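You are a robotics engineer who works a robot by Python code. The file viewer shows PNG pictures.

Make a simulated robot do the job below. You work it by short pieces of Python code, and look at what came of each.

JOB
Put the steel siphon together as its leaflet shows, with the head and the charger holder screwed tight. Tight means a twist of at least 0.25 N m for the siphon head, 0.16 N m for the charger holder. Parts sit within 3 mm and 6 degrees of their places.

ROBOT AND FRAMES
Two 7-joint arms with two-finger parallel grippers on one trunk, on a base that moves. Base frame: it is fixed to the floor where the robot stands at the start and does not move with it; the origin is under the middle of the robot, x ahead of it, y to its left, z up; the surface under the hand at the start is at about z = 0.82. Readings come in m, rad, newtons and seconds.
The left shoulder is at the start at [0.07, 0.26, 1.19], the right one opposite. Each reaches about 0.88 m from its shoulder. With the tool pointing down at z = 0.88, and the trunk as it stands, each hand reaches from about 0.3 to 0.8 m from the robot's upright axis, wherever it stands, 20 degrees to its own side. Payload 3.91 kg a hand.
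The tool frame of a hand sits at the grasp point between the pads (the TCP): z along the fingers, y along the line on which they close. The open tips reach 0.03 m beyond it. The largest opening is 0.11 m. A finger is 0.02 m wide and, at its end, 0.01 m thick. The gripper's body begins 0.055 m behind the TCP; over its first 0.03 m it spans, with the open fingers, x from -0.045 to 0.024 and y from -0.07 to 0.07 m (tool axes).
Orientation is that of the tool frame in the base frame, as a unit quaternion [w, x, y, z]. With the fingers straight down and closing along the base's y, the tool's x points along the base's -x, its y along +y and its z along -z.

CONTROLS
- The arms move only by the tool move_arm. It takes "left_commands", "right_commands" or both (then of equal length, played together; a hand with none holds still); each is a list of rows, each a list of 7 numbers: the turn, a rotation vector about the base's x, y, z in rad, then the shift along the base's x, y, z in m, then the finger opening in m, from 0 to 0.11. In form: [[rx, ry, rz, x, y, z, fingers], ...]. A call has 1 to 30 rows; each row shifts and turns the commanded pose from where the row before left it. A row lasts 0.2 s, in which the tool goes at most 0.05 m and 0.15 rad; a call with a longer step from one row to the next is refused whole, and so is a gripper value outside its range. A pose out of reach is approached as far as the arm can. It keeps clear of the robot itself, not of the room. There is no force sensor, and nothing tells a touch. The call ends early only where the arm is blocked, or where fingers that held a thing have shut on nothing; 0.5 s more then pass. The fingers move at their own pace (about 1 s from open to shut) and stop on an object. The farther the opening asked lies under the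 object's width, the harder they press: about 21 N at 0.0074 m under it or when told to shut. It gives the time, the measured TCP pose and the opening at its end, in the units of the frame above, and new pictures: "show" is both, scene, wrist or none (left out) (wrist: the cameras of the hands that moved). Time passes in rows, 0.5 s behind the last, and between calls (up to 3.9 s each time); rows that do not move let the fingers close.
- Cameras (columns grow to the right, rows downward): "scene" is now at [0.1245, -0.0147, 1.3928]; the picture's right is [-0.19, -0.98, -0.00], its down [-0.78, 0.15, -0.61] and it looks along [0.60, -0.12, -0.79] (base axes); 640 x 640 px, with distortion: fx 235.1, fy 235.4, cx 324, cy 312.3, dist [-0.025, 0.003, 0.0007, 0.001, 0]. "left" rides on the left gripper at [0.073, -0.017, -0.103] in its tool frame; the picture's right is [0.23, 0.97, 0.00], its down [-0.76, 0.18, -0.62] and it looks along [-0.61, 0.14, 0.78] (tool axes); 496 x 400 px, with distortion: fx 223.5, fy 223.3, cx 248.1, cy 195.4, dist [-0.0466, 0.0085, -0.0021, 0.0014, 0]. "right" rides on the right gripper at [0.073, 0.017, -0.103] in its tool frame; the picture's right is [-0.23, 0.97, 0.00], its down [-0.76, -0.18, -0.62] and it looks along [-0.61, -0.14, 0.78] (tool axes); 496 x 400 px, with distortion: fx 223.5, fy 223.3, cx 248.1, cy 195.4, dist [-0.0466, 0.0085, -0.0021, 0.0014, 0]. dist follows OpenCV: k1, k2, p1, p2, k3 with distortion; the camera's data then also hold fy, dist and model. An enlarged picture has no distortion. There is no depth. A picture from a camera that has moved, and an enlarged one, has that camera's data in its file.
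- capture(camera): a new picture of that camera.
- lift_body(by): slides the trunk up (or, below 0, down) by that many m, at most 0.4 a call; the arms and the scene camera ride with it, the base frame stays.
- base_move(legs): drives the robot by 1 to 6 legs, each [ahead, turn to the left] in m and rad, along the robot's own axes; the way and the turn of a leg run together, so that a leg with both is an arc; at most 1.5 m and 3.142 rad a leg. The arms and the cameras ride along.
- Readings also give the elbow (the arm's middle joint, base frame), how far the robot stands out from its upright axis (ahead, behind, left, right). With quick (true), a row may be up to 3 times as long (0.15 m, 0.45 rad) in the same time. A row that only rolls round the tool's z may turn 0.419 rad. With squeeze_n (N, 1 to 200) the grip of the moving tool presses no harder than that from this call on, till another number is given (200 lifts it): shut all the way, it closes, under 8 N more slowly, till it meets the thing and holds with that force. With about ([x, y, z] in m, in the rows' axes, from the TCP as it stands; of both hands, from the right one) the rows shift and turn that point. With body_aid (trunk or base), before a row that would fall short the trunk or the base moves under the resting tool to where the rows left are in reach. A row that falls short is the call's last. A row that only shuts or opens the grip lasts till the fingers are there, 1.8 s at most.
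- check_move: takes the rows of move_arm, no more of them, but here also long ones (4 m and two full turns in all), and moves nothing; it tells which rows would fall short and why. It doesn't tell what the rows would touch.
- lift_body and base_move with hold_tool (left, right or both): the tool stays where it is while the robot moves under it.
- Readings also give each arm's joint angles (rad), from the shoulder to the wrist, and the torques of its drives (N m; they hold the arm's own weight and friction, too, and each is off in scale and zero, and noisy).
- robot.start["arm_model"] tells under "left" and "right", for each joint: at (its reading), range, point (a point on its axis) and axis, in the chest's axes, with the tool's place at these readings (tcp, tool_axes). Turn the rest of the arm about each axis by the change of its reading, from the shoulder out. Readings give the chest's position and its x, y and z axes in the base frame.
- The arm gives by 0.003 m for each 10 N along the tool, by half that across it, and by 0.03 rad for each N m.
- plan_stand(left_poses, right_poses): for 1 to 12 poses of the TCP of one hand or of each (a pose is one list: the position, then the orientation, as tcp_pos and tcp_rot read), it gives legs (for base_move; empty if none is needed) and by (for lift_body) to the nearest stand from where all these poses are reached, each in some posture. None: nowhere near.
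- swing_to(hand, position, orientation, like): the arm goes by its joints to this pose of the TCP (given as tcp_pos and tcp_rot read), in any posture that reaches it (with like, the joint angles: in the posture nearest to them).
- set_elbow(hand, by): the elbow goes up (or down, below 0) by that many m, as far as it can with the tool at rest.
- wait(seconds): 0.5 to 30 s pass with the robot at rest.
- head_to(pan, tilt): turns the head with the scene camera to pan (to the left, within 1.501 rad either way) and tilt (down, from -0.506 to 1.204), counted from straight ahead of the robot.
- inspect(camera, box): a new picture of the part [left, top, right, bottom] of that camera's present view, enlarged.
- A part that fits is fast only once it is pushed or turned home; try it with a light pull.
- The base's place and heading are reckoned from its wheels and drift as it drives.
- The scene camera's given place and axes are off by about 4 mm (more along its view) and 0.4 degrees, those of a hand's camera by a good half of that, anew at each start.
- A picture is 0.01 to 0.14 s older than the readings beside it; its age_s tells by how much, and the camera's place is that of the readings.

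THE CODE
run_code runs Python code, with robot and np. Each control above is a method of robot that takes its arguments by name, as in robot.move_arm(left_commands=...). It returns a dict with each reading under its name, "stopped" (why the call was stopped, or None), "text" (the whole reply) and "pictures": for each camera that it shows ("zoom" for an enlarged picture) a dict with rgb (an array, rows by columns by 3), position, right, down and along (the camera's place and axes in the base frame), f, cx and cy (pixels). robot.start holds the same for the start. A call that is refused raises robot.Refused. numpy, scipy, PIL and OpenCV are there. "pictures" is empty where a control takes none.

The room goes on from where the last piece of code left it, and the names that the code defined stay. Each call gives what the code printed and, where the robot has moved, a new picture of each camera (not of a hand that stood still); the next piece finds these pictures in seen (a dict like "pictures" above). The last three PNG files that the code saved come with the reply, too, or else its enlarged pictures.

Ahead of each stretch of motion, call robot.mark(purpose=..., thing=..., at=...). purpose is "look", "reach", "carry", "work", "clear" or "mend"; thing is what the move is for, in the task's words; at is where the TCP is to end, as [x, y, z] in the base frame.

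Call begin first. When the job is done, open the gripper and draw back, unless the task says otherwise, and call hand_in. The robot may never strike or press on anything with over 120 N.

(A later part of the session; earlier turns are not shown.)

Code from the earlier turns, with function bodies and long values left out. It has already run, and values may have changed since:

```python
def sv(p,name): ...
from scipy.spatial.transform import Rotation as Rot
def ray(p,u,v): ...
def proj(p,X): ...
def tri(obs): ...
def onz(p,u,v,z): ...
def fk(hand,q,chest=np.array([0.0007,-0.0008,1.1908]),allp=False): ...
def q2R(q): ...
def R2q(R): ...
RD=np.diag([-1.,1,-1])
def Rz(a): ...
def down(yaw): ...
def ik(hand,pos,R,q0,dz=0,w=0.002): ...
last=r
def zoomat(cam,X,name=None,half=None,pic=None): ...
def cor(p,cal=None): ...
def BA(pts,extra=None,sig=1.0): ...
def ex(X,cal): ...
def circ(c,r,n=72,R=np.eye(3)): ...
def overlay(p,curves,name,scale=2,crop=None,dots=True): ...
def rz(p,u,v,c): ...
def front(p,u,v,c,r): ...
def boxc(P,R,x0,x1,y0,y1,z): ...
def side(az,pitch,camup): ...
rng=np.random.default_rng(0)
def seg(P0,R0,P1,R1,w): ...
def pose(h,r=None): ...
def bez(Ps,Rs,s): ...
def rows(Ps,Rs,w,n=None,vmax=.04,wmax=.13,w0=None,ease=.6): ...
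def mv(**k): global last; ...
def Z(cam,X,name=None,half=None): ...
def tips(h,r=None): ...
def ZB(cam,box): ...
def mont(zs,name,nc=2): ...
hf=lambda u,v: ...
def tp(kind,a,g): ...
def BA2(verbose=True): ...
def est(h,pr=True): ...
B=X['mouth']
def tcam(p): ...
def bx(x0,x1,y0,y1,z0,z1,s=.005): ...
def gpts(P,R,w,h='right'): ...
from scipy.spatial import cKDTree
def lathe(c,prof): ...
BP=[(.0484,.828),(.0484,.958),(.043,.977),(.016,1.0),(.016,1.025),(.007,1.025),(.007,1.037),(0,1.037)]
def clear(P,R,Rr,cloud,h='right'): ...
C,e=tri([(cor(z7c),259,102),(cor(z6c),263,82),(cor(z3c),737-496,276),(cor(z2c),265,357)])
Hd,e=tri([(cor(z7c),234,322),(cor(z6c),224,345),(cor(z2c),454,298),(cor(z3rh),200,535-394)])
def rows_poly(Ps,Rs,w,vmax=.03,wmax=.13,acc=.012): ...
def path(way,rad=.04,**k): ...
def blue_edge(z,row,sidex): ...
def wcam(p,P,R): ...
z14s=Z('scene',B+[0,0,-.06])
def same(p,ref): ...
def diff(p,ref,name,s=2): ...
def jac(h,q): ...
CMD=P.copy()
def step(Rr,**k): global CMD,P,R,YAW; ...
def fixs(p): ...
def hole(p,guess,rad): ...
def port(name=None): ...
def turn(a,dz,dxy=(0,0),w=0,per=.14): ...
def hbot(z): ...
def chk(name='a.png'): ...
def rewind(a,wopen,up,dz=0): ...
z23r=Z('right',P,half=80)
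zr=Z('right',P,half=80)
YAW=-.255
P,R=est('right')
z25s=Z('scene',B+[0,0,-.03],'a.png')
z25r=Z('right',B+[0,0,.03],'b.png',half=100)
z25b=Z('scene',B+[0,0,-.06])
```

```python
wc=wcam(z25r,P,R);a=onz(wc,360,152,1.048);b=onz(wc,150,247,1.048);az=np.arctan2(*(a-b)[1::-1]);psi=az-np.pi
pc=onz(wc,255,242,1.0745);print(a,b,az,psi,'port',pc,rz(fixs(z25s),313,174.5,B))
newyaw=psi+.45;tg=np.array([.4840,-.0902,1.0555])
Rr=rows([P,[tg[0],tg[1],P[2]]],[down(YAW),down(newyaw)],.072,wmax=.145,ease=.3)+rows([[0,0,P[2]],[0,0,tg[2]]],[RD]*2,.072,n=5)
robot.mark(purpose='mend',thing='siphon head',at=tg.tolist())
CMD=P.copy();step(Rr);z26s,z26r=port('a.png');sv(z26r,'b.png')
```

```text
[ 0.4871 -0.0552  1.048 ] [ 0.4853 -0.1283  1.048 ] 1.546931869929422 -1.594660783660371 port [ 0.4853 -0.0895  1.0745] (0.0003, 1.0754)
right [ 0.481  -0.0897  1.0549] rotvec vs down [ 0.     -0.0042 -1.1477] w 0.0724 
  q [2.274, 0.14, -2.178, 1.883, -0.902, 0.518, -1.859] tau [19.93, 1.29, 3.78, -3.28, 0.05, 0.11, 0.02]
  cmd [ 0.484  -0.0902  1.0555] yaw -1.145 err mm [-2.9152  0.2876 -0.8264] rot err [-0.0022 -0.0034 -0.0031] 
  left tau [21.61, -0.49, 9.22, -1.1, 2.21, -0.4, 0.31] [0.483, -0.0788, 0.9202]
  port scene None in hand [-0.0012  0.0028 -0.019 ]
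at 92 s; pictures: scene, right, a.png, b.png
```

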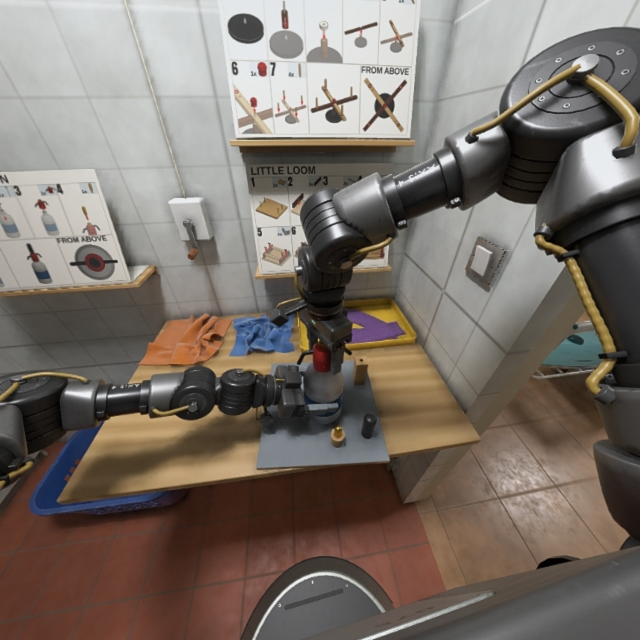

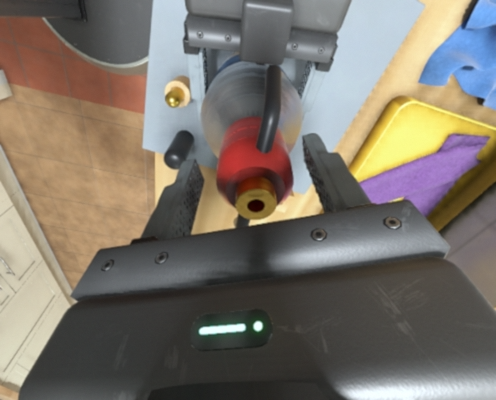

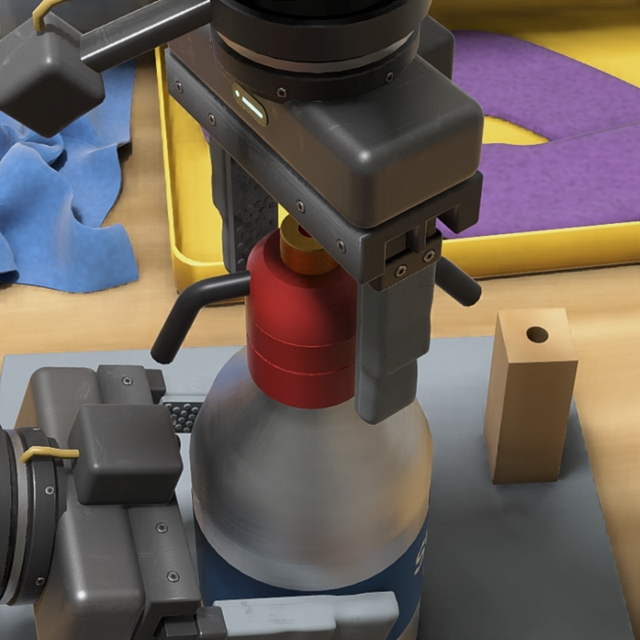

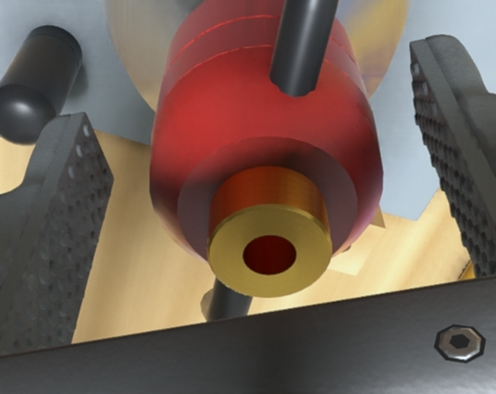

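```python
CMD=P.copy()
step([[0,0,0,.0026,.0004,0,.06],[0,0,0,0,0,0,0]])
z27r=Z('right',P,half=80);z27s=chk()
robot.mark(purpose='work',thing='siphon head',at=[.484,-.090,1.053])
def screw(angles,pitch,lim,t1=20.0):
    for a in angles:
        a=min(a,2.89-last['right_joint angles'][6])
        if a<.05: print('wrist at end');break
        corr=float(np.clip(-(last['right_joint torques'][0]-t1)*.0003,-.001,.001))
        turn(a,-pitch*a/2/np.pi+corr,per=.149);z=chk()
        if last['stopped'] or last['right_joint torques'][6]>lim: break
screw([1.78,.59,.59,.59,.59,.59],.002,.14)
zr=Z('right',P,half=80);diff(zr,z27r,'b.png')
```

```text
right [ 0.4853 -0.0896  1.0549] rotvec vs down [ 0.     -0.0042 -1.1477] w 0.0475 
  q [2.272, 0.14, -2.18, 1.873, -0.906, 0.522, -1.869] tau [19.83, 0.93, 4.03, -2.89, 0.14, 0.53, 0.0]
  cmd [ 0.4837 -0.0895  1.0547] yaw -1.145 err mm [ 1.3175 -0.7291  0.4741] rot err [-0.0022 -0.0034 -0.0031] 
  left tau [21.79, -0.31, 9.05, -0.91, 2.23, -0.48, 0.29] [0.4831, -0.0788, 0.9202]
  head bottom 1.00874
right [ 0.4856 -0.0894  1.0544] rotvec vs down [-0.0118 -0.0059 -2.9313] w 0.0475 
  q [2.154, 0.192, -1.997, 1.838, -1.131, 0.482, -0.154] tau [21.15, 2.08, 4.91, -3.62, 0.01, -0.43, 0.0]
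  cmd [ 0.4837 -0.0895  1.0542] yaw -2.925 err mm [ 1.7916 -0.3586 -0.1567] rot err [-0.0048  0.0075 -0.0067] 
  left tau [20.54, -0.41, 7.16, 0.64, 1.26, -0.23, 0.26] [0.4855, -0.0768, 0.9201]
  head bottom 1.01053
right [ 0.4857 -0.0898  1.0543] rotvec vs down [ 0.0084 -0.0028  2.7633] w 0.0475 
  q [2.117, 0.209, -1.939, 1.836, -1.189, 0.459, 0.421] tau [23.42, 1.07, 5.47, -3.54, -0.5, -0.37, 0.02]
  cmd [ 0.4837 -0.0895  1.0536] yaw -3.515 err mm [ 2.0948 -0.9072  0.6319] rot err [ 0.0031  0.0055 -0.0052] 
  left tau [19.98, 0.35, 7.19, 0.39, 1.35, -0.28, 0.3] [0.4856, -0.0772, 0.9202]
  head bottom 1.00971
right [ 0.486  -0.0894  1.0541] rotvec vs down [0.0074 0.0025 2.174 ] w 0.0475 
  q [2.089, 0.22, -1.89, 1.827, -1.243, 0.445, 0.997] tau [21.69, 1.2, 4.86, -3.22, -0.65, -0.07, 0.05]
  cmd [ 0.4837 -0.0895  1.0524] yaw -4.105 err mm [ 2.2341 -1.0871  1.563 ] rot err [ 0.001   0.0062 -0.0045] 
  left tau [20.15, 0.3, 6.87, 0.71, 0.94, -0.08, 0.37] [0.4857, -0.0773, 0.9202]
  head bottom 1.01112
right [ 0.4854 -0.0902  1.0525] rotvec vs down [ 0.0089 -0.0022  1.5878] w 0.0475 
  q [2.086, 0.22, -1.888, 1.829, -1.243, 0.44, 1.585] tau [21.11, 2.04, 4.49, -2.58, -0.72, -0.49, 0.06]
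  cmd [ 0.4837 -0.0895  1.0517] yaw -4.695 err mm [ 1.8979 -0.1168  1.6367] rot err [ 0.007   0.0043 -0.0008] 
  left tau [20.45, 0.22, 7.25, 0.1, 1.13, -0.05, 0.42] [0.4855, -0.0771, 0.92]
  head bottom 1.00924
right [ 0.4858 -0.0906  1.0523] rotvec vs down [ 0.0083 -0.0021  0.9917] w 0.0475 
  q [2.089, 0.222, -1.894, 1.833, -1.234, 0.436, 2.182] tau [20.24, 0.58, 4.02, -2.3, -0.67, 0.33, -0.02]
  cmd [ 0.4837 -0.0895  1.0512] yaw -5.285 err mm [ 2.3951 -0.5563  2.0886] rot err [ 0.008   0.0021 -0.0069] 
  left tau [19.78, 0.39, 7.31, 0.2, 1.33, -0.04, 0.43] [0.4854, -0.0771, 0.92]
  head bottom 1.00887
right [ 0.4859 -0.0898  1.0536] rotvec vs down [ 0.0081 -0.006   0.407 ] w 0.0475 
  q [2.103, 0.218, -1.916, 1.838, -1.21, 0.44, 2.777] tau [20.14, 0.66, 3.71, -2.25, -0.9, 0.5, 0.06]
  cmd [ 0.4837 -0.0895  1.051 ] yaw -5.875 err mm [ 3.0479 -0.6369  3.2384] rot err [ 0.0091 -0.0043 -0.0016] 
  left tau [20.91, 0.59, 6.87, 0.64, 1.06, -0.1, 0.53] [0.4854, -0.077, 0.92]
  head bottom 1.00834
at 103 s; pictures: scene, right, a.png, b.png
```

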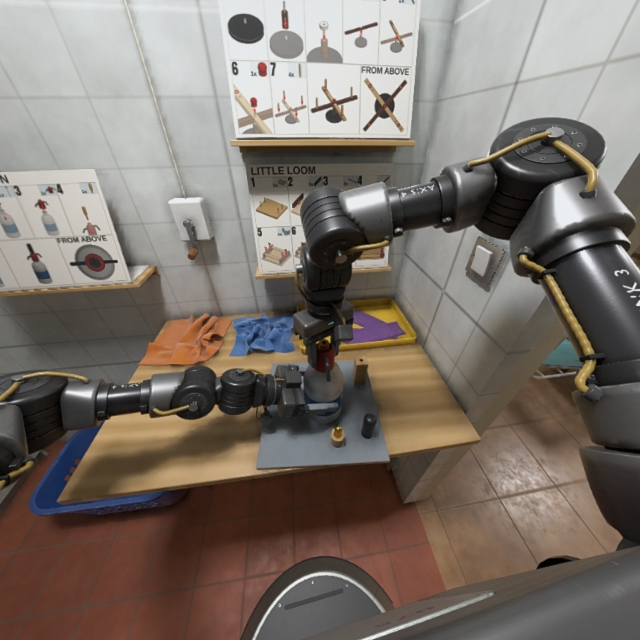

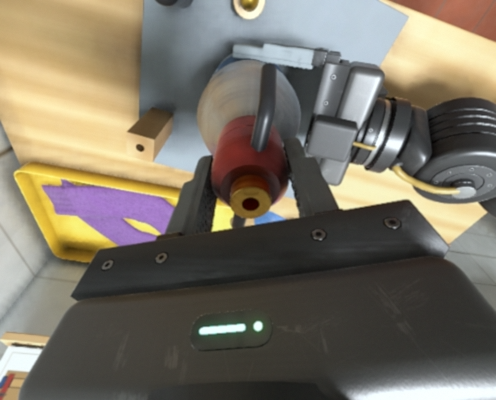

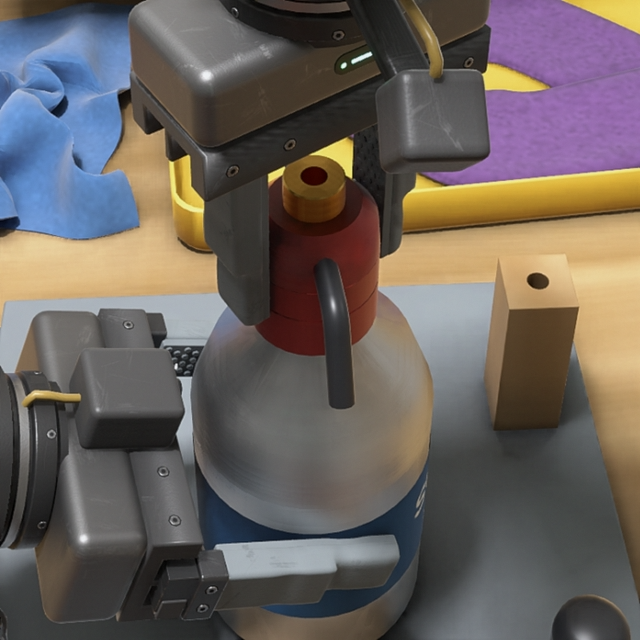

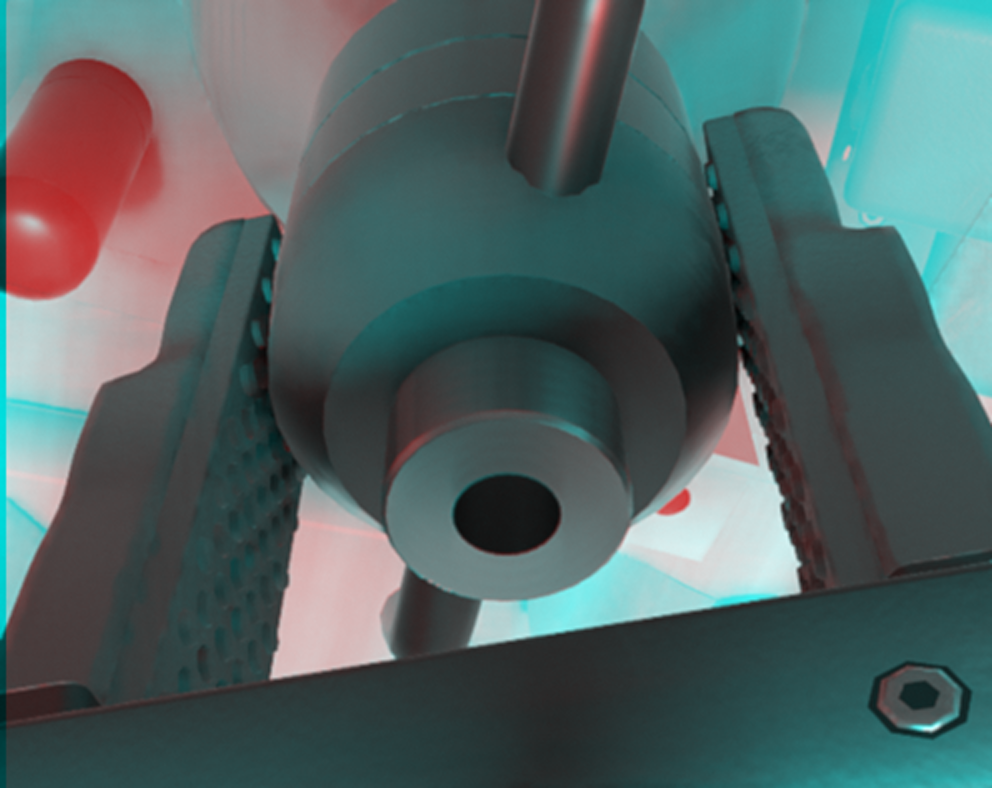

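```python
Rr=rewind(5.62,.072,.044)[:-3]
c=robot.check_move(right_commands=np.array(Rr).tolist());print(len(Rr),c['text'])
if 'every row' in c['text']:
    robot.mark(purpose='reach',thing='siphon head',at=[.485,-.090,1.054])
    step(Rr);z28s=Z('scene',B+[0,0,-.06]);z28r=Z('right',B+[0,0,.03],'b.png',half=100);diff(z28s,z14s,'a.png')
    uw=hole(z28r,proj(wcam(z28r,P,R),[.485,-.09,1.073])[0],60);print(P,uw,onz(wcam(z28r,P,R),*uw,1.073))
    us=hole(z28s,proj(cor(z28s),[.485,-.09,1.073])[0],45);print(onz(cor(fixs(z28s)),*us,1.073))
```

```text
18 every row is in reach
right [ 0.4853 -0.0912  1.0968] rotvec vs down [ 0.006  -0.004  -0.2507] w 0.0726 
  q [2.424, 0.096, -2.297, 1.855, -0.749, 0.654, -2.738] tau [19.27, 1.82, 2.8, -4.46, -0.04, 0.23, 0.02]
  cmd [ 0.4837 -0.0895  1.095 ] yaw -0.255 err mm [ 1.8894 -0.6762  1.4846] rot err [ 0.0054 -0.0047  0.004 ] 
  left tau [20.23, -0.4, 6.99, 0.51, 1.08, -0.12, 0.33] [0.4856, -0.0767, 0.9199]
[ 0.4856 -0.0902  1.0964] (np.float64(259.54811715481173), np.float64(237.32496513249652)) [ 0.486  -0.0894  1.073 ]
[ 0.4996 -0.0838  1.073 ]
at 107 s; pictures: scene, right, b.png, a.png
```

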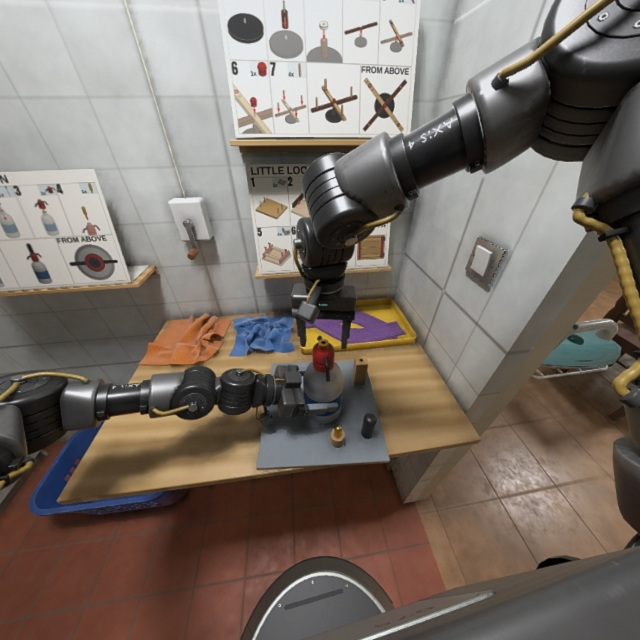

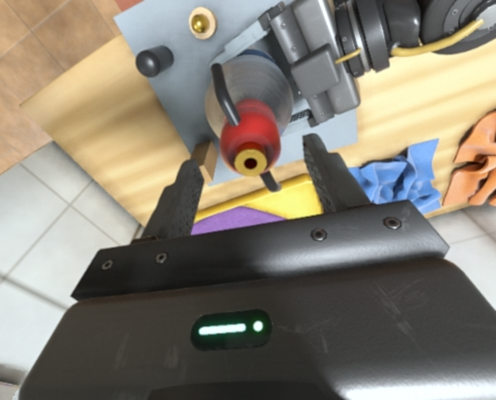

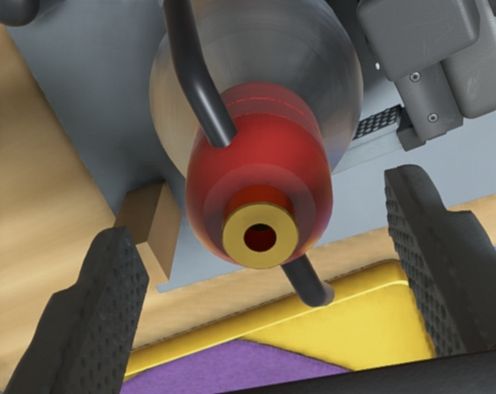

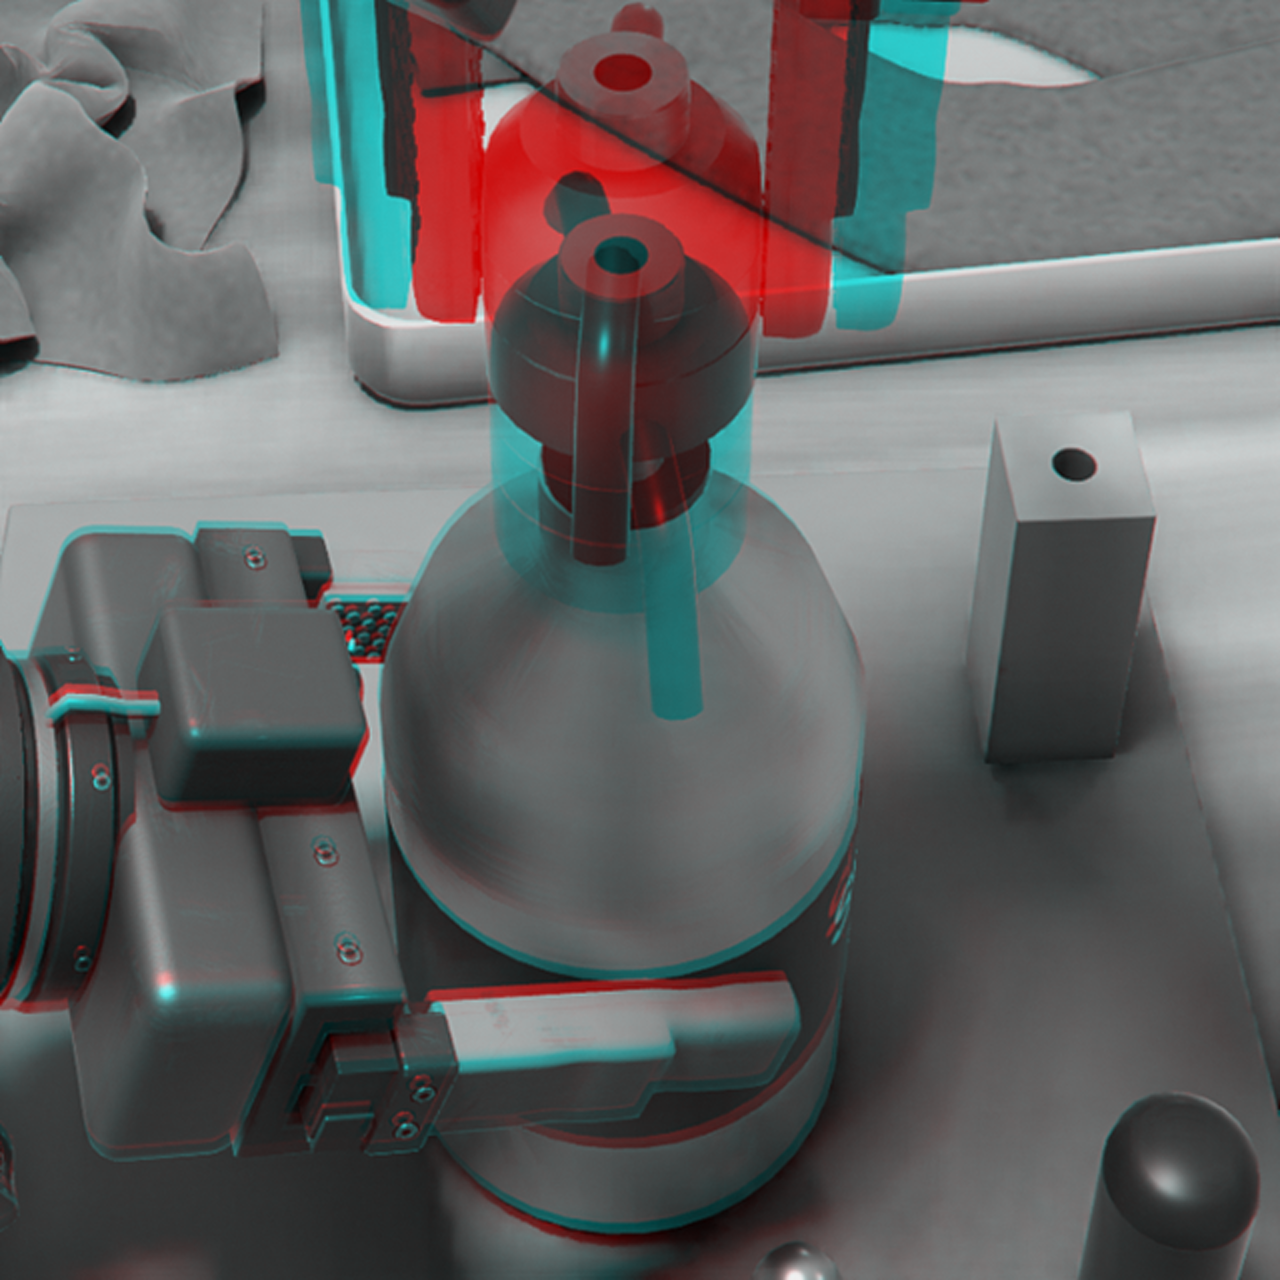

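```python
CMD=P.copy()
step(rows([P,[.4858,-.0895,1.0545]],[RD]*2,.066,n=5));port()
step([[0,0,0,0,0,0,0]])
z29r=Z('right',P,half=80);z29s=chk()
robot.mark(purpose='work',thing='siphon head',at=[.4858,-.0895,1.052])
screw([.445]*13,.002,.13)
zr=Z('right',P,half=80);diff(zr,z29r,'b.png')
```

```text
right [ 0.4844 -0.0893  1.0549] rotvec vs down [ 0.     -0.004  -0.2586] w 0.0665 
  q [2.344, 0.084, -2.309, 1.883, -0.735, 0.553, -2.71] tau [19.2, 2.57, 2.99, -3.64, 0.06, 0.1, 0.05]
  cmd [ 0.4858 -0.0895  1.0545] yaw -0.255 err mm [-1.0048 -0.2033  0.3447] rot err [-0.0005 -0.004  -0.004 ] 
  left tau [19.8, -0.36, 7.16, 0.54, 1.17, 0.16, 0.45] [0.4856, -0.0767, 0.9199]
  port scene (0.0012, 1.0743) in hand [ 0.0004  0.0002 -0.019 ]
right [ 0.4846 -0.0896  1.0548] rotvec vs down [ 0.002  -0.006  -0.2586] w 0.0462 
  q [2.344, 0.086, -2.309, 1.883, -0.735, 0.552, -2.71] tau [19.43, 1.52, 2.92, -3.82, 0.01, 0.43, -0.02]
  cmd [ 0.4858 -0.0895  1.0545] yaw -0.255 err mm [-0.6667 -0.4472  0.3483] rot err [ 0.0012 -0.0062 -0.004 ] 
  left tau [20.22, -0.55, 7.03, 0.32, 1.05, -0.06, 0.46] [0.4856, -0.0767, 0.9199]
  head bottom 1.00831
right [ 0.4849 -0.0892  1.0547] rotvec vs down [-0.002  -0.0041 -0.6916] w 0.0462 
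  q [2.29, 0.124, -2.213, 1.871, -0.864, 0.531, -2.318] tau [18.77, 2.46, 2.44, -4.29, -0.24, -0.02, 0.48]
  cmd [ 0.4858 -0.0895  1.0545] yaw -0.700 err mm [-0.3612  0.0261  0.5618] rot err [-0.0032 -0.0031  0.0081] 
  left tau [20.13, -1.14, 6.54, 0.75, 0.94, -0.07, 0.44] [0.4858, -0.0764, 0.9199]
  head bottom 1.0093
at 111 s; pictures: scene, right, a.png, b.png
```

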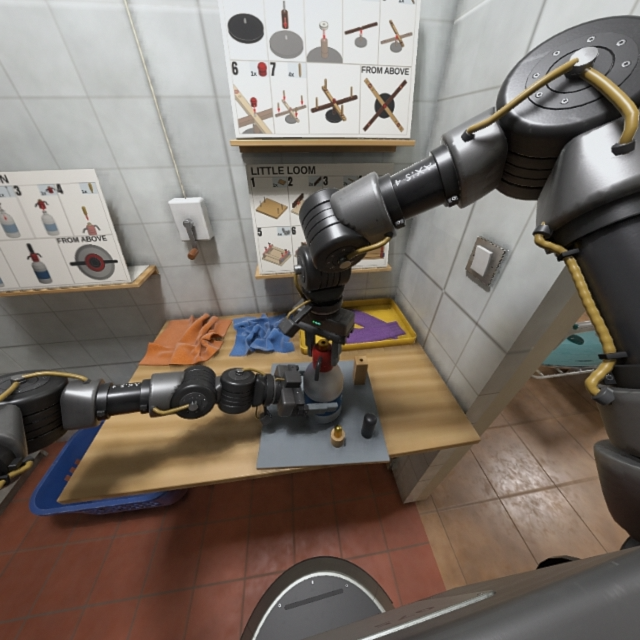

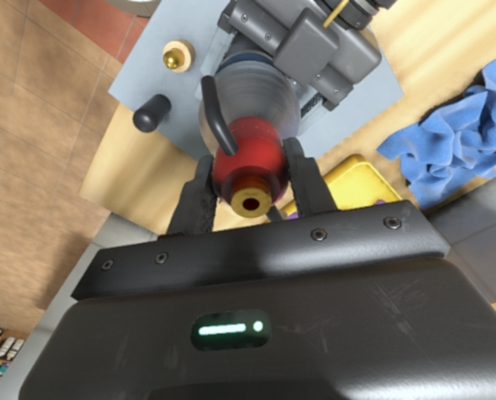

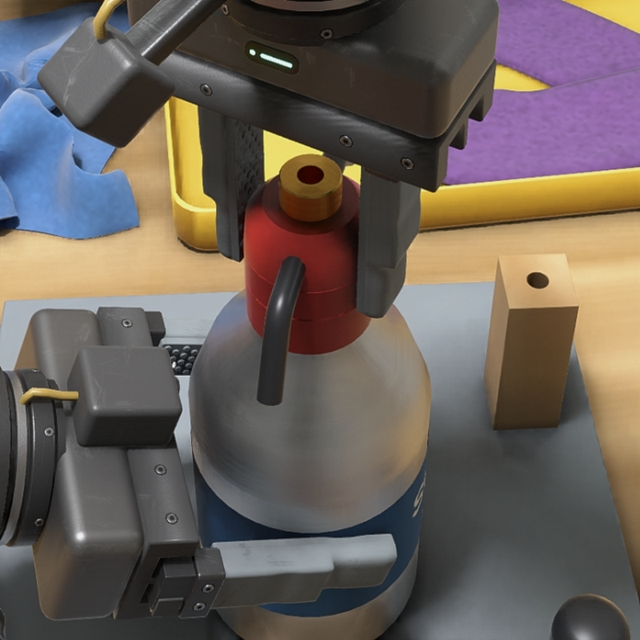

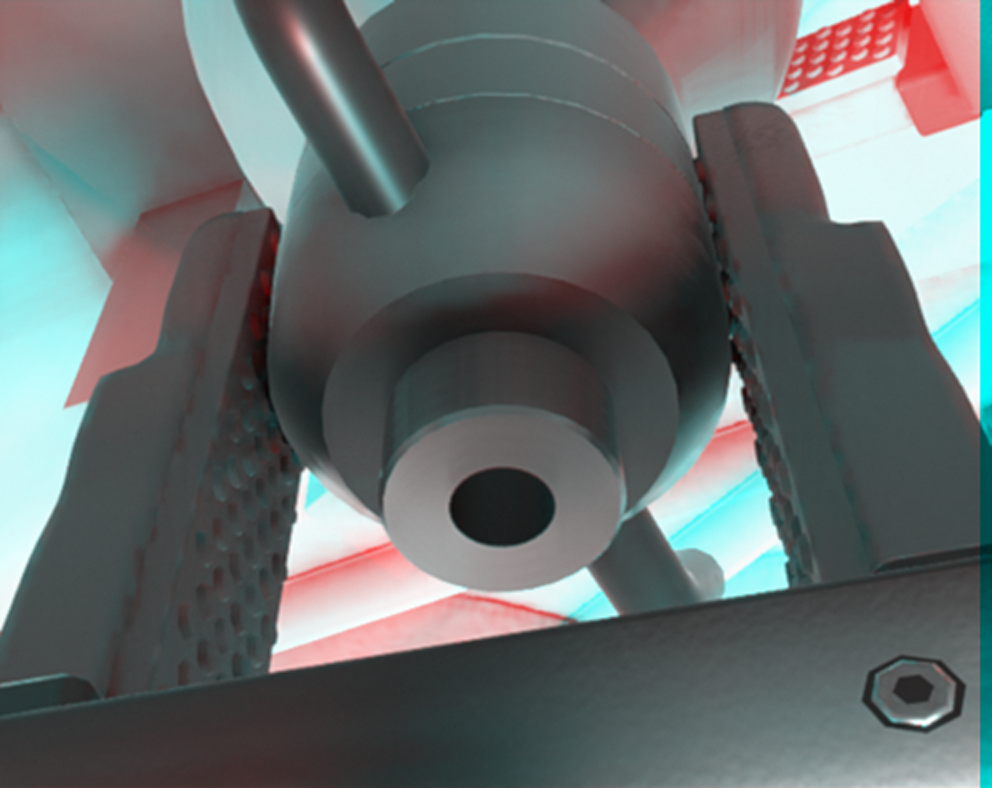

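```python
z30s=Z('scene',B+[0,0,-.03]);diff(z30s,z29s,'a.png')
B2=np.array([.4857,-.0893,1.073]);psi=-.48
def rod(pp,r):
    L=np.concatenate([np.linspace(a,b,15) for a,b in zip(pp,pp[1:])]);d=rng.normal(size=(40,3));d*=r/np.linalg.norm(d,axis=1)[:,None];return (L[:,None]+d).reshape(-1,3)
u=np.array([np.cos(np.pi+psi),np.sin(np.pi+psi),0]);ez=np.array([0,0,1.])
SIPH=np.concatenate([lathe(B2,BP[:4]+[(.016,1.005),(.024,1.005),(.024,1.054),(.016,1.063),(.0105,1.063),(.0105,1.073)]),rod([B2-.027*ez,B2-.027*ez+.042*u,B2-.053*ez+.058*u],.0045),rod([B2-.027*ez,B2-.025*ez-.042*u,B2-.047*ez-.062*u],.0045)])
HOLD=lathe(Hd,[(.0148,.83),(.0148,.897),(.008,.904),(0,.906)])
def gpts(P,R,w,h='right'):
    cyl=lambda r,z0,z1:np.concatenate([circ([0,0,z],r,40) for z in np.arange(z0,z1+1e-6,.005)])
    L=[bx(-.026,.026,-.058,.058,-.105,-.055),bx(-.046,0,-.02,.02,-.11,-.07),cyl(.045,-.15,-.105),cyl(.06,-.24,-.15)]
    for s in (1,-1): L+=[bx(-.01,.01,s*w/2,s*(w/2+.01),.007,.03,.003),bx(-.012,.012,s*w/2,s*(w/2+.015),-.07,.007,.003)]
    cy=.02 if h=='right' else -.02;L.append(bx(.06,.108,cy-.02,cy+.02,-.137,-.09))
    return P+np.concatenate(L)@R.T
LEFT=gpts(*pose('left'),.094,'left');tS,tH,tL=cKDTree(SIPH),cKDTree(HOLD),cKDTree(LEFT)
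def lean(yaw,t): return down(yaw)@Rot.from_rotvec([0,-t,0]).as_matrix()
print(lean(0,.5))
q0=np.array(last['right_joint angles'])
for yaw in (.4,.2,0,-.2,-.4,-.7):
    for t in (20,30,40):
        Rc=lean(yaw,np.radians(t));Pc=np.array([C[0],C[1],.884])-.02*Rc[:,2]
        gs=[gpts(Pc+[0,0,dz],Rc,.035) for dz in (0,.03,.06,.09,.12,.15)];q,e,el=ik('right',Pc,Rc,q0)
        print(yaw,t,[int(1000*min(tt.query(g)[0].min() for g in gs)) for tt in (tS,tH,tL)],q,round(e,4),el)
```

```text
[[-0.8776  0.      0.4794]
 [ 0.      1.      0.    ]
 [-0.4794  0.     -0.8776]]
0.4 20 [30, 24, 20] [ 1.9601  0.0782 -2.2706  2.4348 -0.9005 -0.5347 -2.948 ] 0.0 [ 0.4288 -0.2667  1.3164]
0.4 30 [29, 24, 19] [ 2.0451 -0.1541 -2.5314  2.5133 -0.6809 -0.8694 -2.8091] 0.0003 [ 0.4123 -0.1851  1.3379]
0.4 40 [28, 23, 19] [ 1.9355 -0.2553 -2.5656  2.5133 -0.9356 -1.1083 -2.5151] 0.0191 [ 0.4178 -0.1488  1.2957]
0.2 20 [32, 27, 21] [ 1.9918 -0.0201 -2.2926  2.4266 -0.9294 -0.5067 -2.6522] 0.0 [ 0.4237 -0.2299  1.3267]
0.2 30 [32, 27, 21] [ 2.0034 -0.241  -2.4168  2.5133 -1.0025 -0.7788 -2.3271] 0.0001 [ 0.4094 -0.1505  1.3218]
0.2 40 [32, 27, 20] [ 1.8768 -0.4014 -2.4756  2.5133 -1.3624 -0.9168 -1.8976] 0.0198 [ 0.4028 -0.0953  1.2703]
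0 20 [28, 28, 17] [ 2.0202 -0.1025 -2.3067  2.4062 -0.9458 -0.4489 -2.3895] 0.0 [ 0.4164 -0.1992  1.3347]
0 30 [28, 28, 16] [ 2.0141 -0.3235 -2.3826  2.484  -1.0857 -0.6497 -2.0385] 0.0001 [ 0.3981 -0.1202  1.3216]
0 40 [28, 28, 16] [ 1.8736 -0.4014 -2.3672  2.5133 -1.4661 -0.7134 -1.7018] 0.0164 [ 0.4015 -0.0929  1.2711]
-0.2 20 [25, 28, 12] [ 2.0423 -0.1639 -2.312   2.3752 -0.9545 -0.3696 -2.1615] 0.0 [ 0.4092 -0.1764  1.3402]
-0.2 30 [25, 29, 11] [ 2.0445 -0.3826 -2.3679  2.4344 -1.0796 -0.5053 -1.8484] 0.0001 [ 0.3858 -0.0994  1.3277]
-0.2 40 [25, 30, 11] [ 1.8838 -0.4014 -2.2971  2.4533 -1.4661 -0.5271 -1.6125] 0.0173 [ 0.3996 -0.0916  1.2758]
-0.4 20 [17, 29, 8] [ 2.0569 -0.2049 -2.3109  2.3355 -0.9601 -0.2772 -1.9635] 0.0 [ 0.4037 -0.1613  1.3434]
-0.4 30 [20, 30, 7] [ 2.0542 -0.4014 -2.3387  2.3727 -1.0893 -0.3536 -1.7025] 0.0 [ 0.3812 -0.0924  1.3297]
-0.4 40 [20, 30, 7] [ 1.8851 -0.4014 -2.2461  2.3751 -1.4661 -0.3567 -1.5353] 0.0163 [ 0.3987 -0.0906  1.2773]
-0.7 20 [1, 33, 4] [ 2.0638 -0.2344 -2.303   2.2643 -0.9692 -0.129  -1.7078] 0.0 [ 0.3998 -0.1504  1.3444]
-0.7 30 [14, 32, 6] [ 2.0536 -0.4014 -2.3075  2.2644 -1.0981 -0.1358 -1.5295] 0.0 [ 0.3807 -0.0918  1.33  ]
-0.7 40 [15, 32, 6] [ 1.8783 -0.4014 -2.201   2.2376 -1.4661 -0.1289 -1.4338] 0.0122 [ 0.3987 -0.0899  1.276 ]
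at 111 s; pictures: a.png
```

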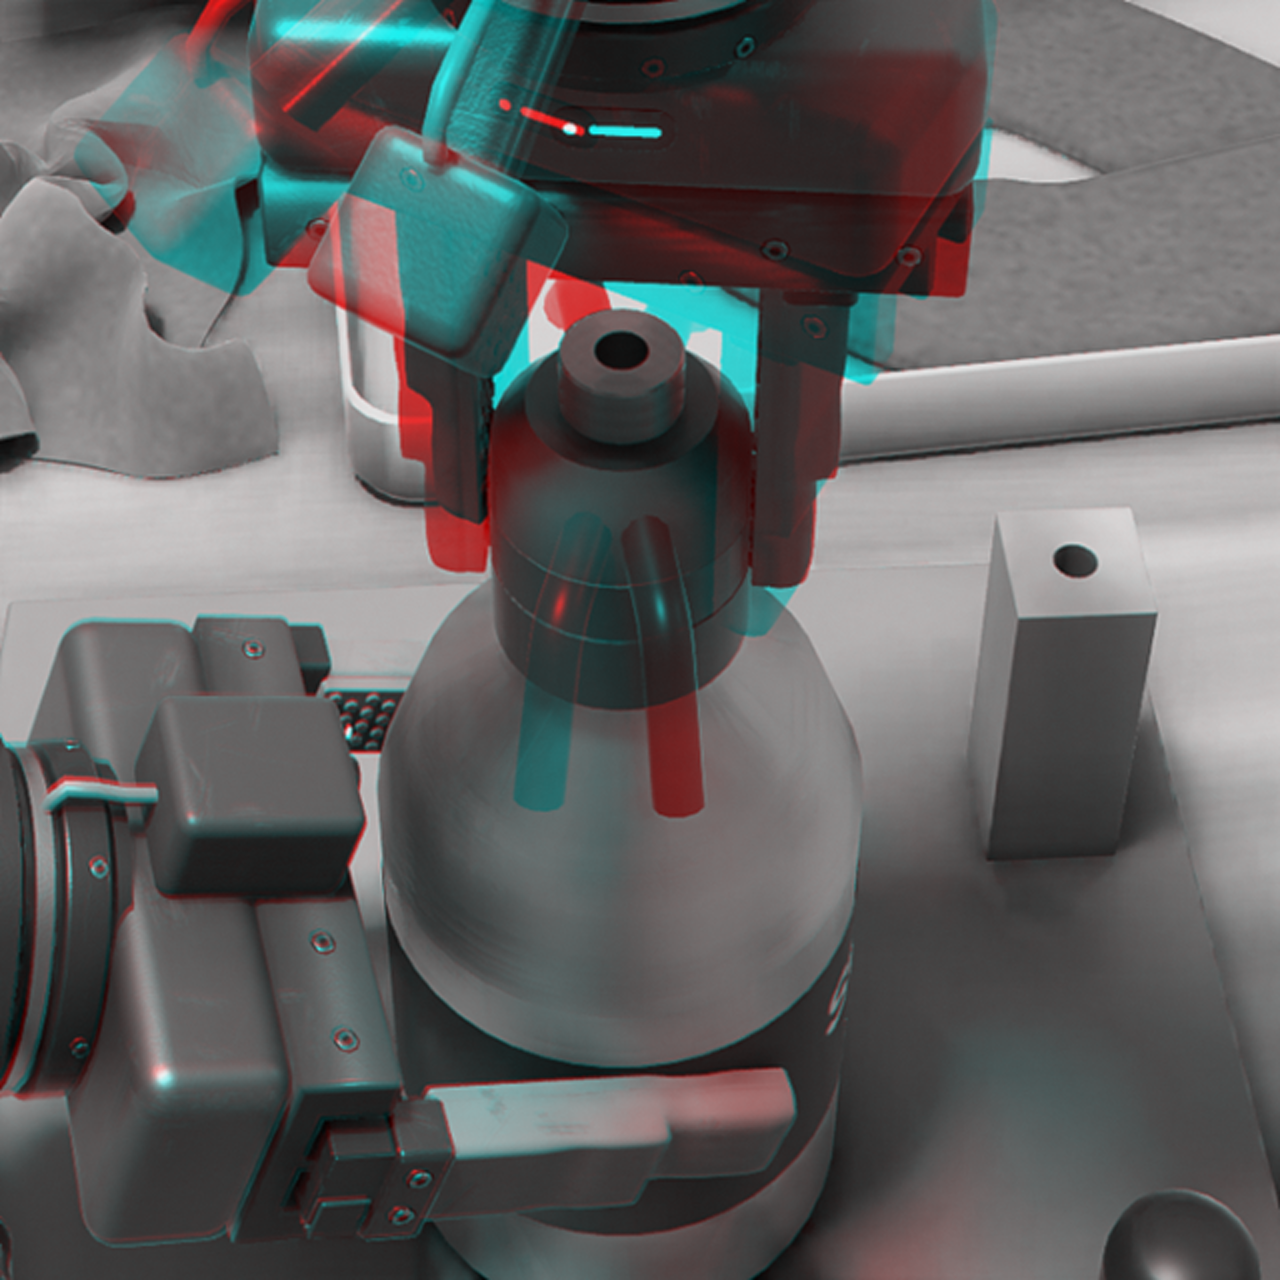

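```python
def plan_c(yaw,t):
    Rc=lean(yaw,np.radians(t));Pc=np.array([C[0],C[1],.883])-.02*Rc[:,2]
    up=path([(P,down(YAW),.066),(P+[0,0,.068],down(YAW+.1),.066,.02),([Pc[0],Pc[1],1.115],lean(yaw-.15,np.radians(t*.8)),.05,.05),(Pc+[0,0,.15],Rc,.04),(Pc+[0,0,.05],Rc,.036)],vmax=.035,acc=.01)
    return Rc,Pc,up
for yaw,t in [(.1,15),(.1,18),(0,15),(0,18),(0,20),(.1,20)]:
    Rc,Pc,up=plan_c(yaw,t);Ri=lean(-.5,np.radians(t));Pi=np.array([B2[0],B2[1],1.14])-.02*Ri[:,2]
    rest=[[0,0,0,0,0,-.05,.036],[0,0,0,0,0,.2,.02],seg(Pc+[0,0,.2],Rc,Pi,Ri,.02),[0,0,0,0,0,-.03,.02]]
    print(yaw,t,len(up),robot.check_move(right_commands=np.array(up+rest).tolist())['text'])
    print('   ',[clear(P,down(YAW),up+rest[:1],cl).min() for cl in (HOLD,LEFT)],clear(P,down(YAW),up+rest[:1],SIPH))
```

```text
0.1 15 14 every row is in reach
    [np.int64(28), np.int64(21)] [ 9  9 19 22 21 33 39 42 34 31 37 34 29 28 30]
0.1 18 14 every row is in reach
    [np.int64(28), np.int64(20)] [ 9  9 19 23 21 32 40 43 35 31 37 33 33 32 33]
0 15 14 every row is in reach
    [np.int64(28), np.int64(18)] [ 9  9 17 23 21 33 39 40 29 30 34 32 29 28 28]
0 18 14 every row is in reach
    [np.int64(28), np.int64(18)] [ 9  9 17 23 21 33 39 40 30 30 34 31 31 31 31]
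0 20 14 every row is in reach
    [np.int64(28), np.int64(17)] [ 9  9 18 23 21 33 39 40 30 30 34 31 31 31 31]
0.1 20 15 every row is in reach
    [np.int64(28), np.int64(20)] [ 9  9 17 23 21 27 40 41 42 32 33 35 33 33 33 33]
at 111 s; pictures: scene
```

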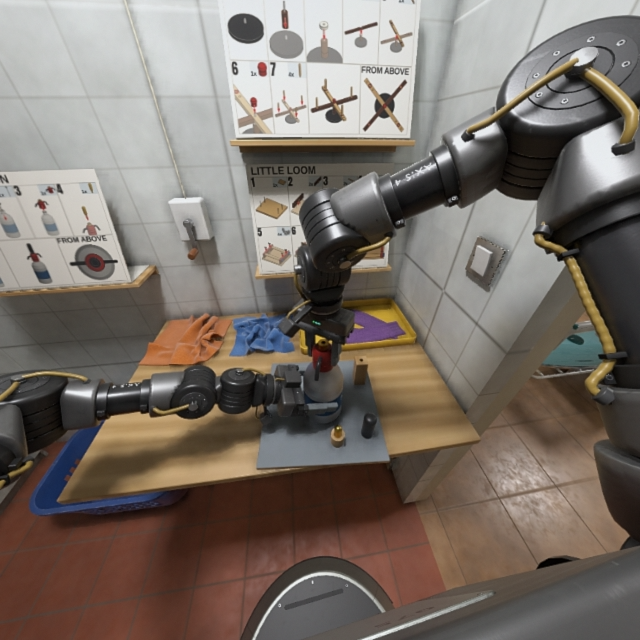

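```python
YC,TC=.05,np.radians(16)
Rc,Pc,up=plan_c(YC,16)
robot.mark(purpose='clear',thing='siphon head',at=P.tolist())
mv(right_commands=[[0,0,0,0,0,0,.066]])
robot.mark(purpose='reach',thing='charger',at=Pc.tolist())
mv(right_commands=up);P,R=est('right');print(Pc,Rot.from_matrix(R@Rc.T).as_rotvec())
Pl,Rl=est('left')
z31r=Z('right',C,half=62);z31l=Z('left',C,half=90);z31s=Z('scene',B+[0,0,-.03],'c.png')
cur=[circ([C[0],C[1],z],r,36) for z,r in ((.8645,.016),(.888,.009))]
overlay(wcam(z31r,P,R),cur,'a.png');overlay(wcam(z31l,Pl,Rl),cur,'b.png')
```

```text
right [ 0.4853 -0.0894  1.0539] rotvec vs down [-0.002  -0.0061 -0.7068] w 0.0664 
  q [2.286, 0.124, -2.211, 1.873, -0.866, 0.527, -2.3] tau [19.62, 2.16, 3.8, -3.55, -0.05, 0.2, 0.0]
right [ 0.3882 -0.1068  0.9524] rotvec vs down [ 0.006  -0.2829  0.0421] w 0.0368 
  q [2.175, 0.003, -2.248, 2.421, -0.855, -0.246, -2.541] tau [17.94, 1.67, 2.53, 0.22, -0.29, 0.02, -0.01]
est right [ 0.3883 -0.1069  0.9527] | tcp [ 0.3882 -0.1068  0.9524] fk [ 0.3882 -0.1066  0.953 ] cam [ 0.3885 -0.1072  0.9529]
[ 0.388  -0.1061  0.9022] [ 0.0002 -0.0037 -0.0076]
est left [ 0.4861 -0.0767  0.9192] | tcp [ 0.4858 -0.0764  0.9199] fk [ 0.4856 -0.0769  0.919 ] cam [ 0.4867 -0.0768  0.9185]
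at 115 s; pictures: scene, right, c.png, a.png, b.png
```

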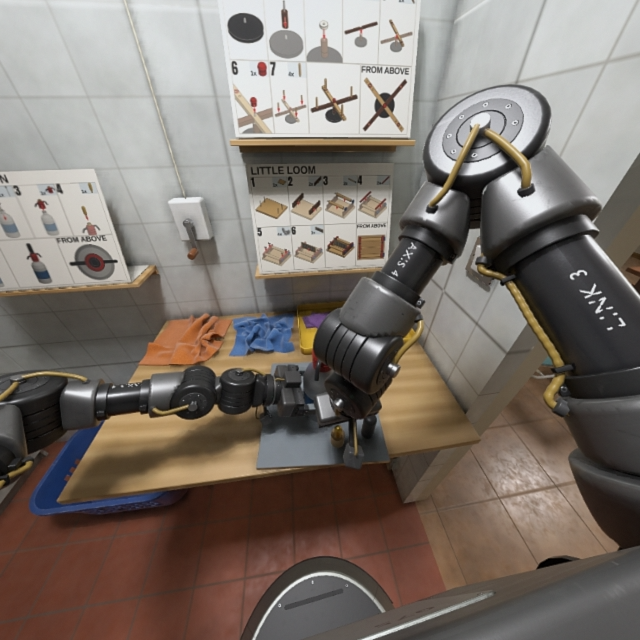

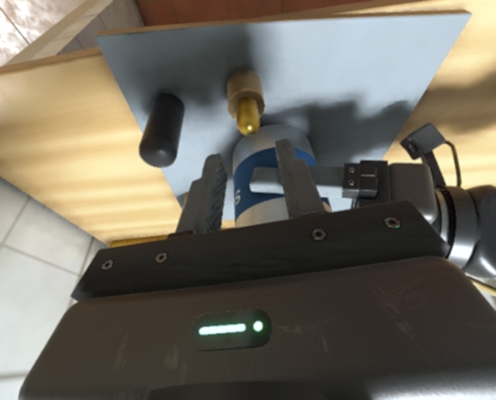

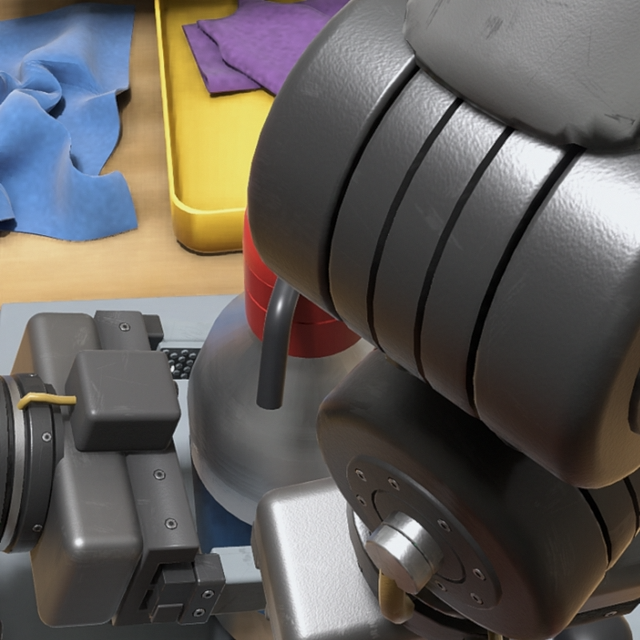

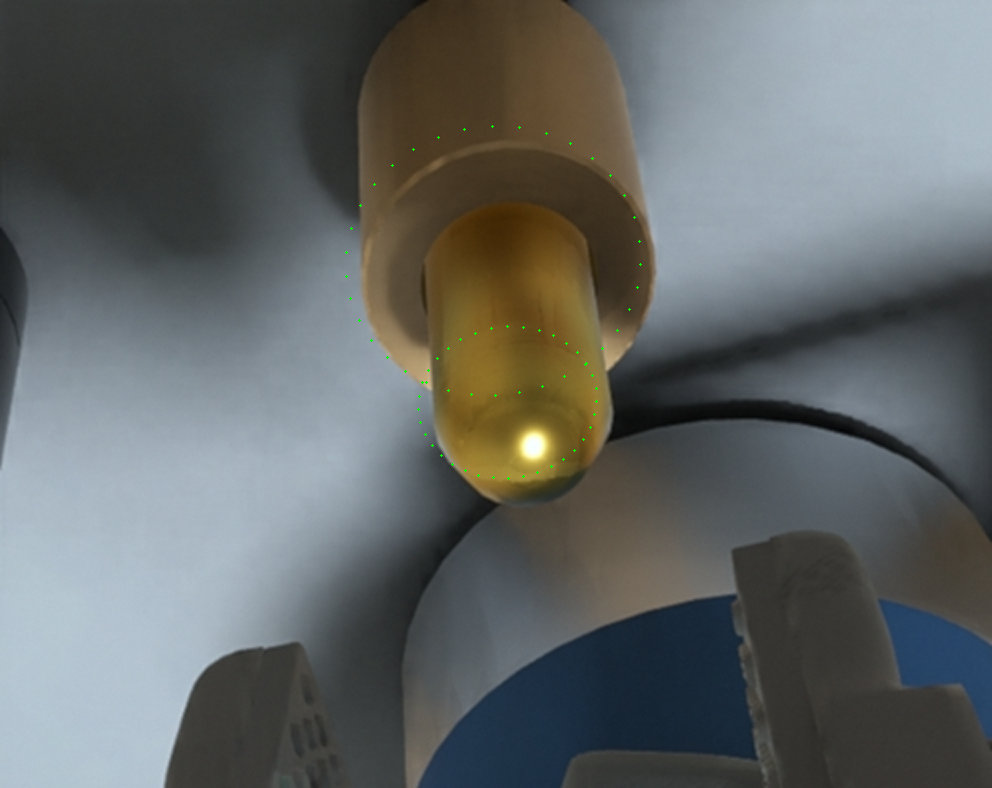

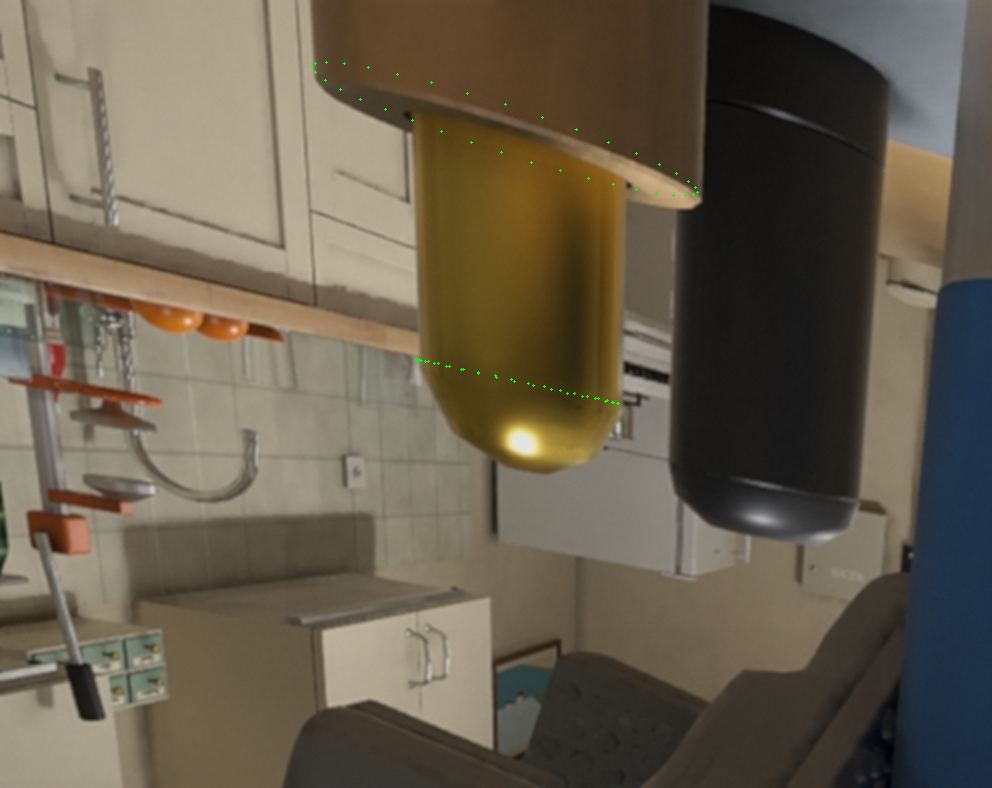

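```python
cc=onz(wcam(z31r,P,R),*hf(509,276),.8655);print(cc)
Pc2=Pc+[.0003,cc[1]-C[1]-.0003,.001]
mv(right_commands=rows([P,Pc2],[Rc]*2,.034,n=6));P,R=est('right');print(Pc2)
z32r=Z('right',C,half=62);z32l=Z('left',C,half=90);mont([z32r,z32l],'a.png')
```

```text
[ 0.3939 -0.1043  0.8655]
right [ 0.3878 -0.1034  0.9023] rotvec vs down [ 0.006  -0.2829  0.0421] w 0.0337 
  q [1.981, -0.012, -2.248, 2.37, -0.962, -0.372, -2.534] tau [18.96, 1.13, 2.8, 1.13, -0.31, -0.04, 0.02]
est right [ 0.3876 -0.1032  0.902 ] | tcp [ 0.3878 -0.1034  0.9023] fk [ 0.3875 -0.1029  0.9023] cam [ 0.3874 -0.1032  0.9017]
[ 0.3883 -0.1049  0.9032]
at 117 s; pictures: scene, right, a.png
```

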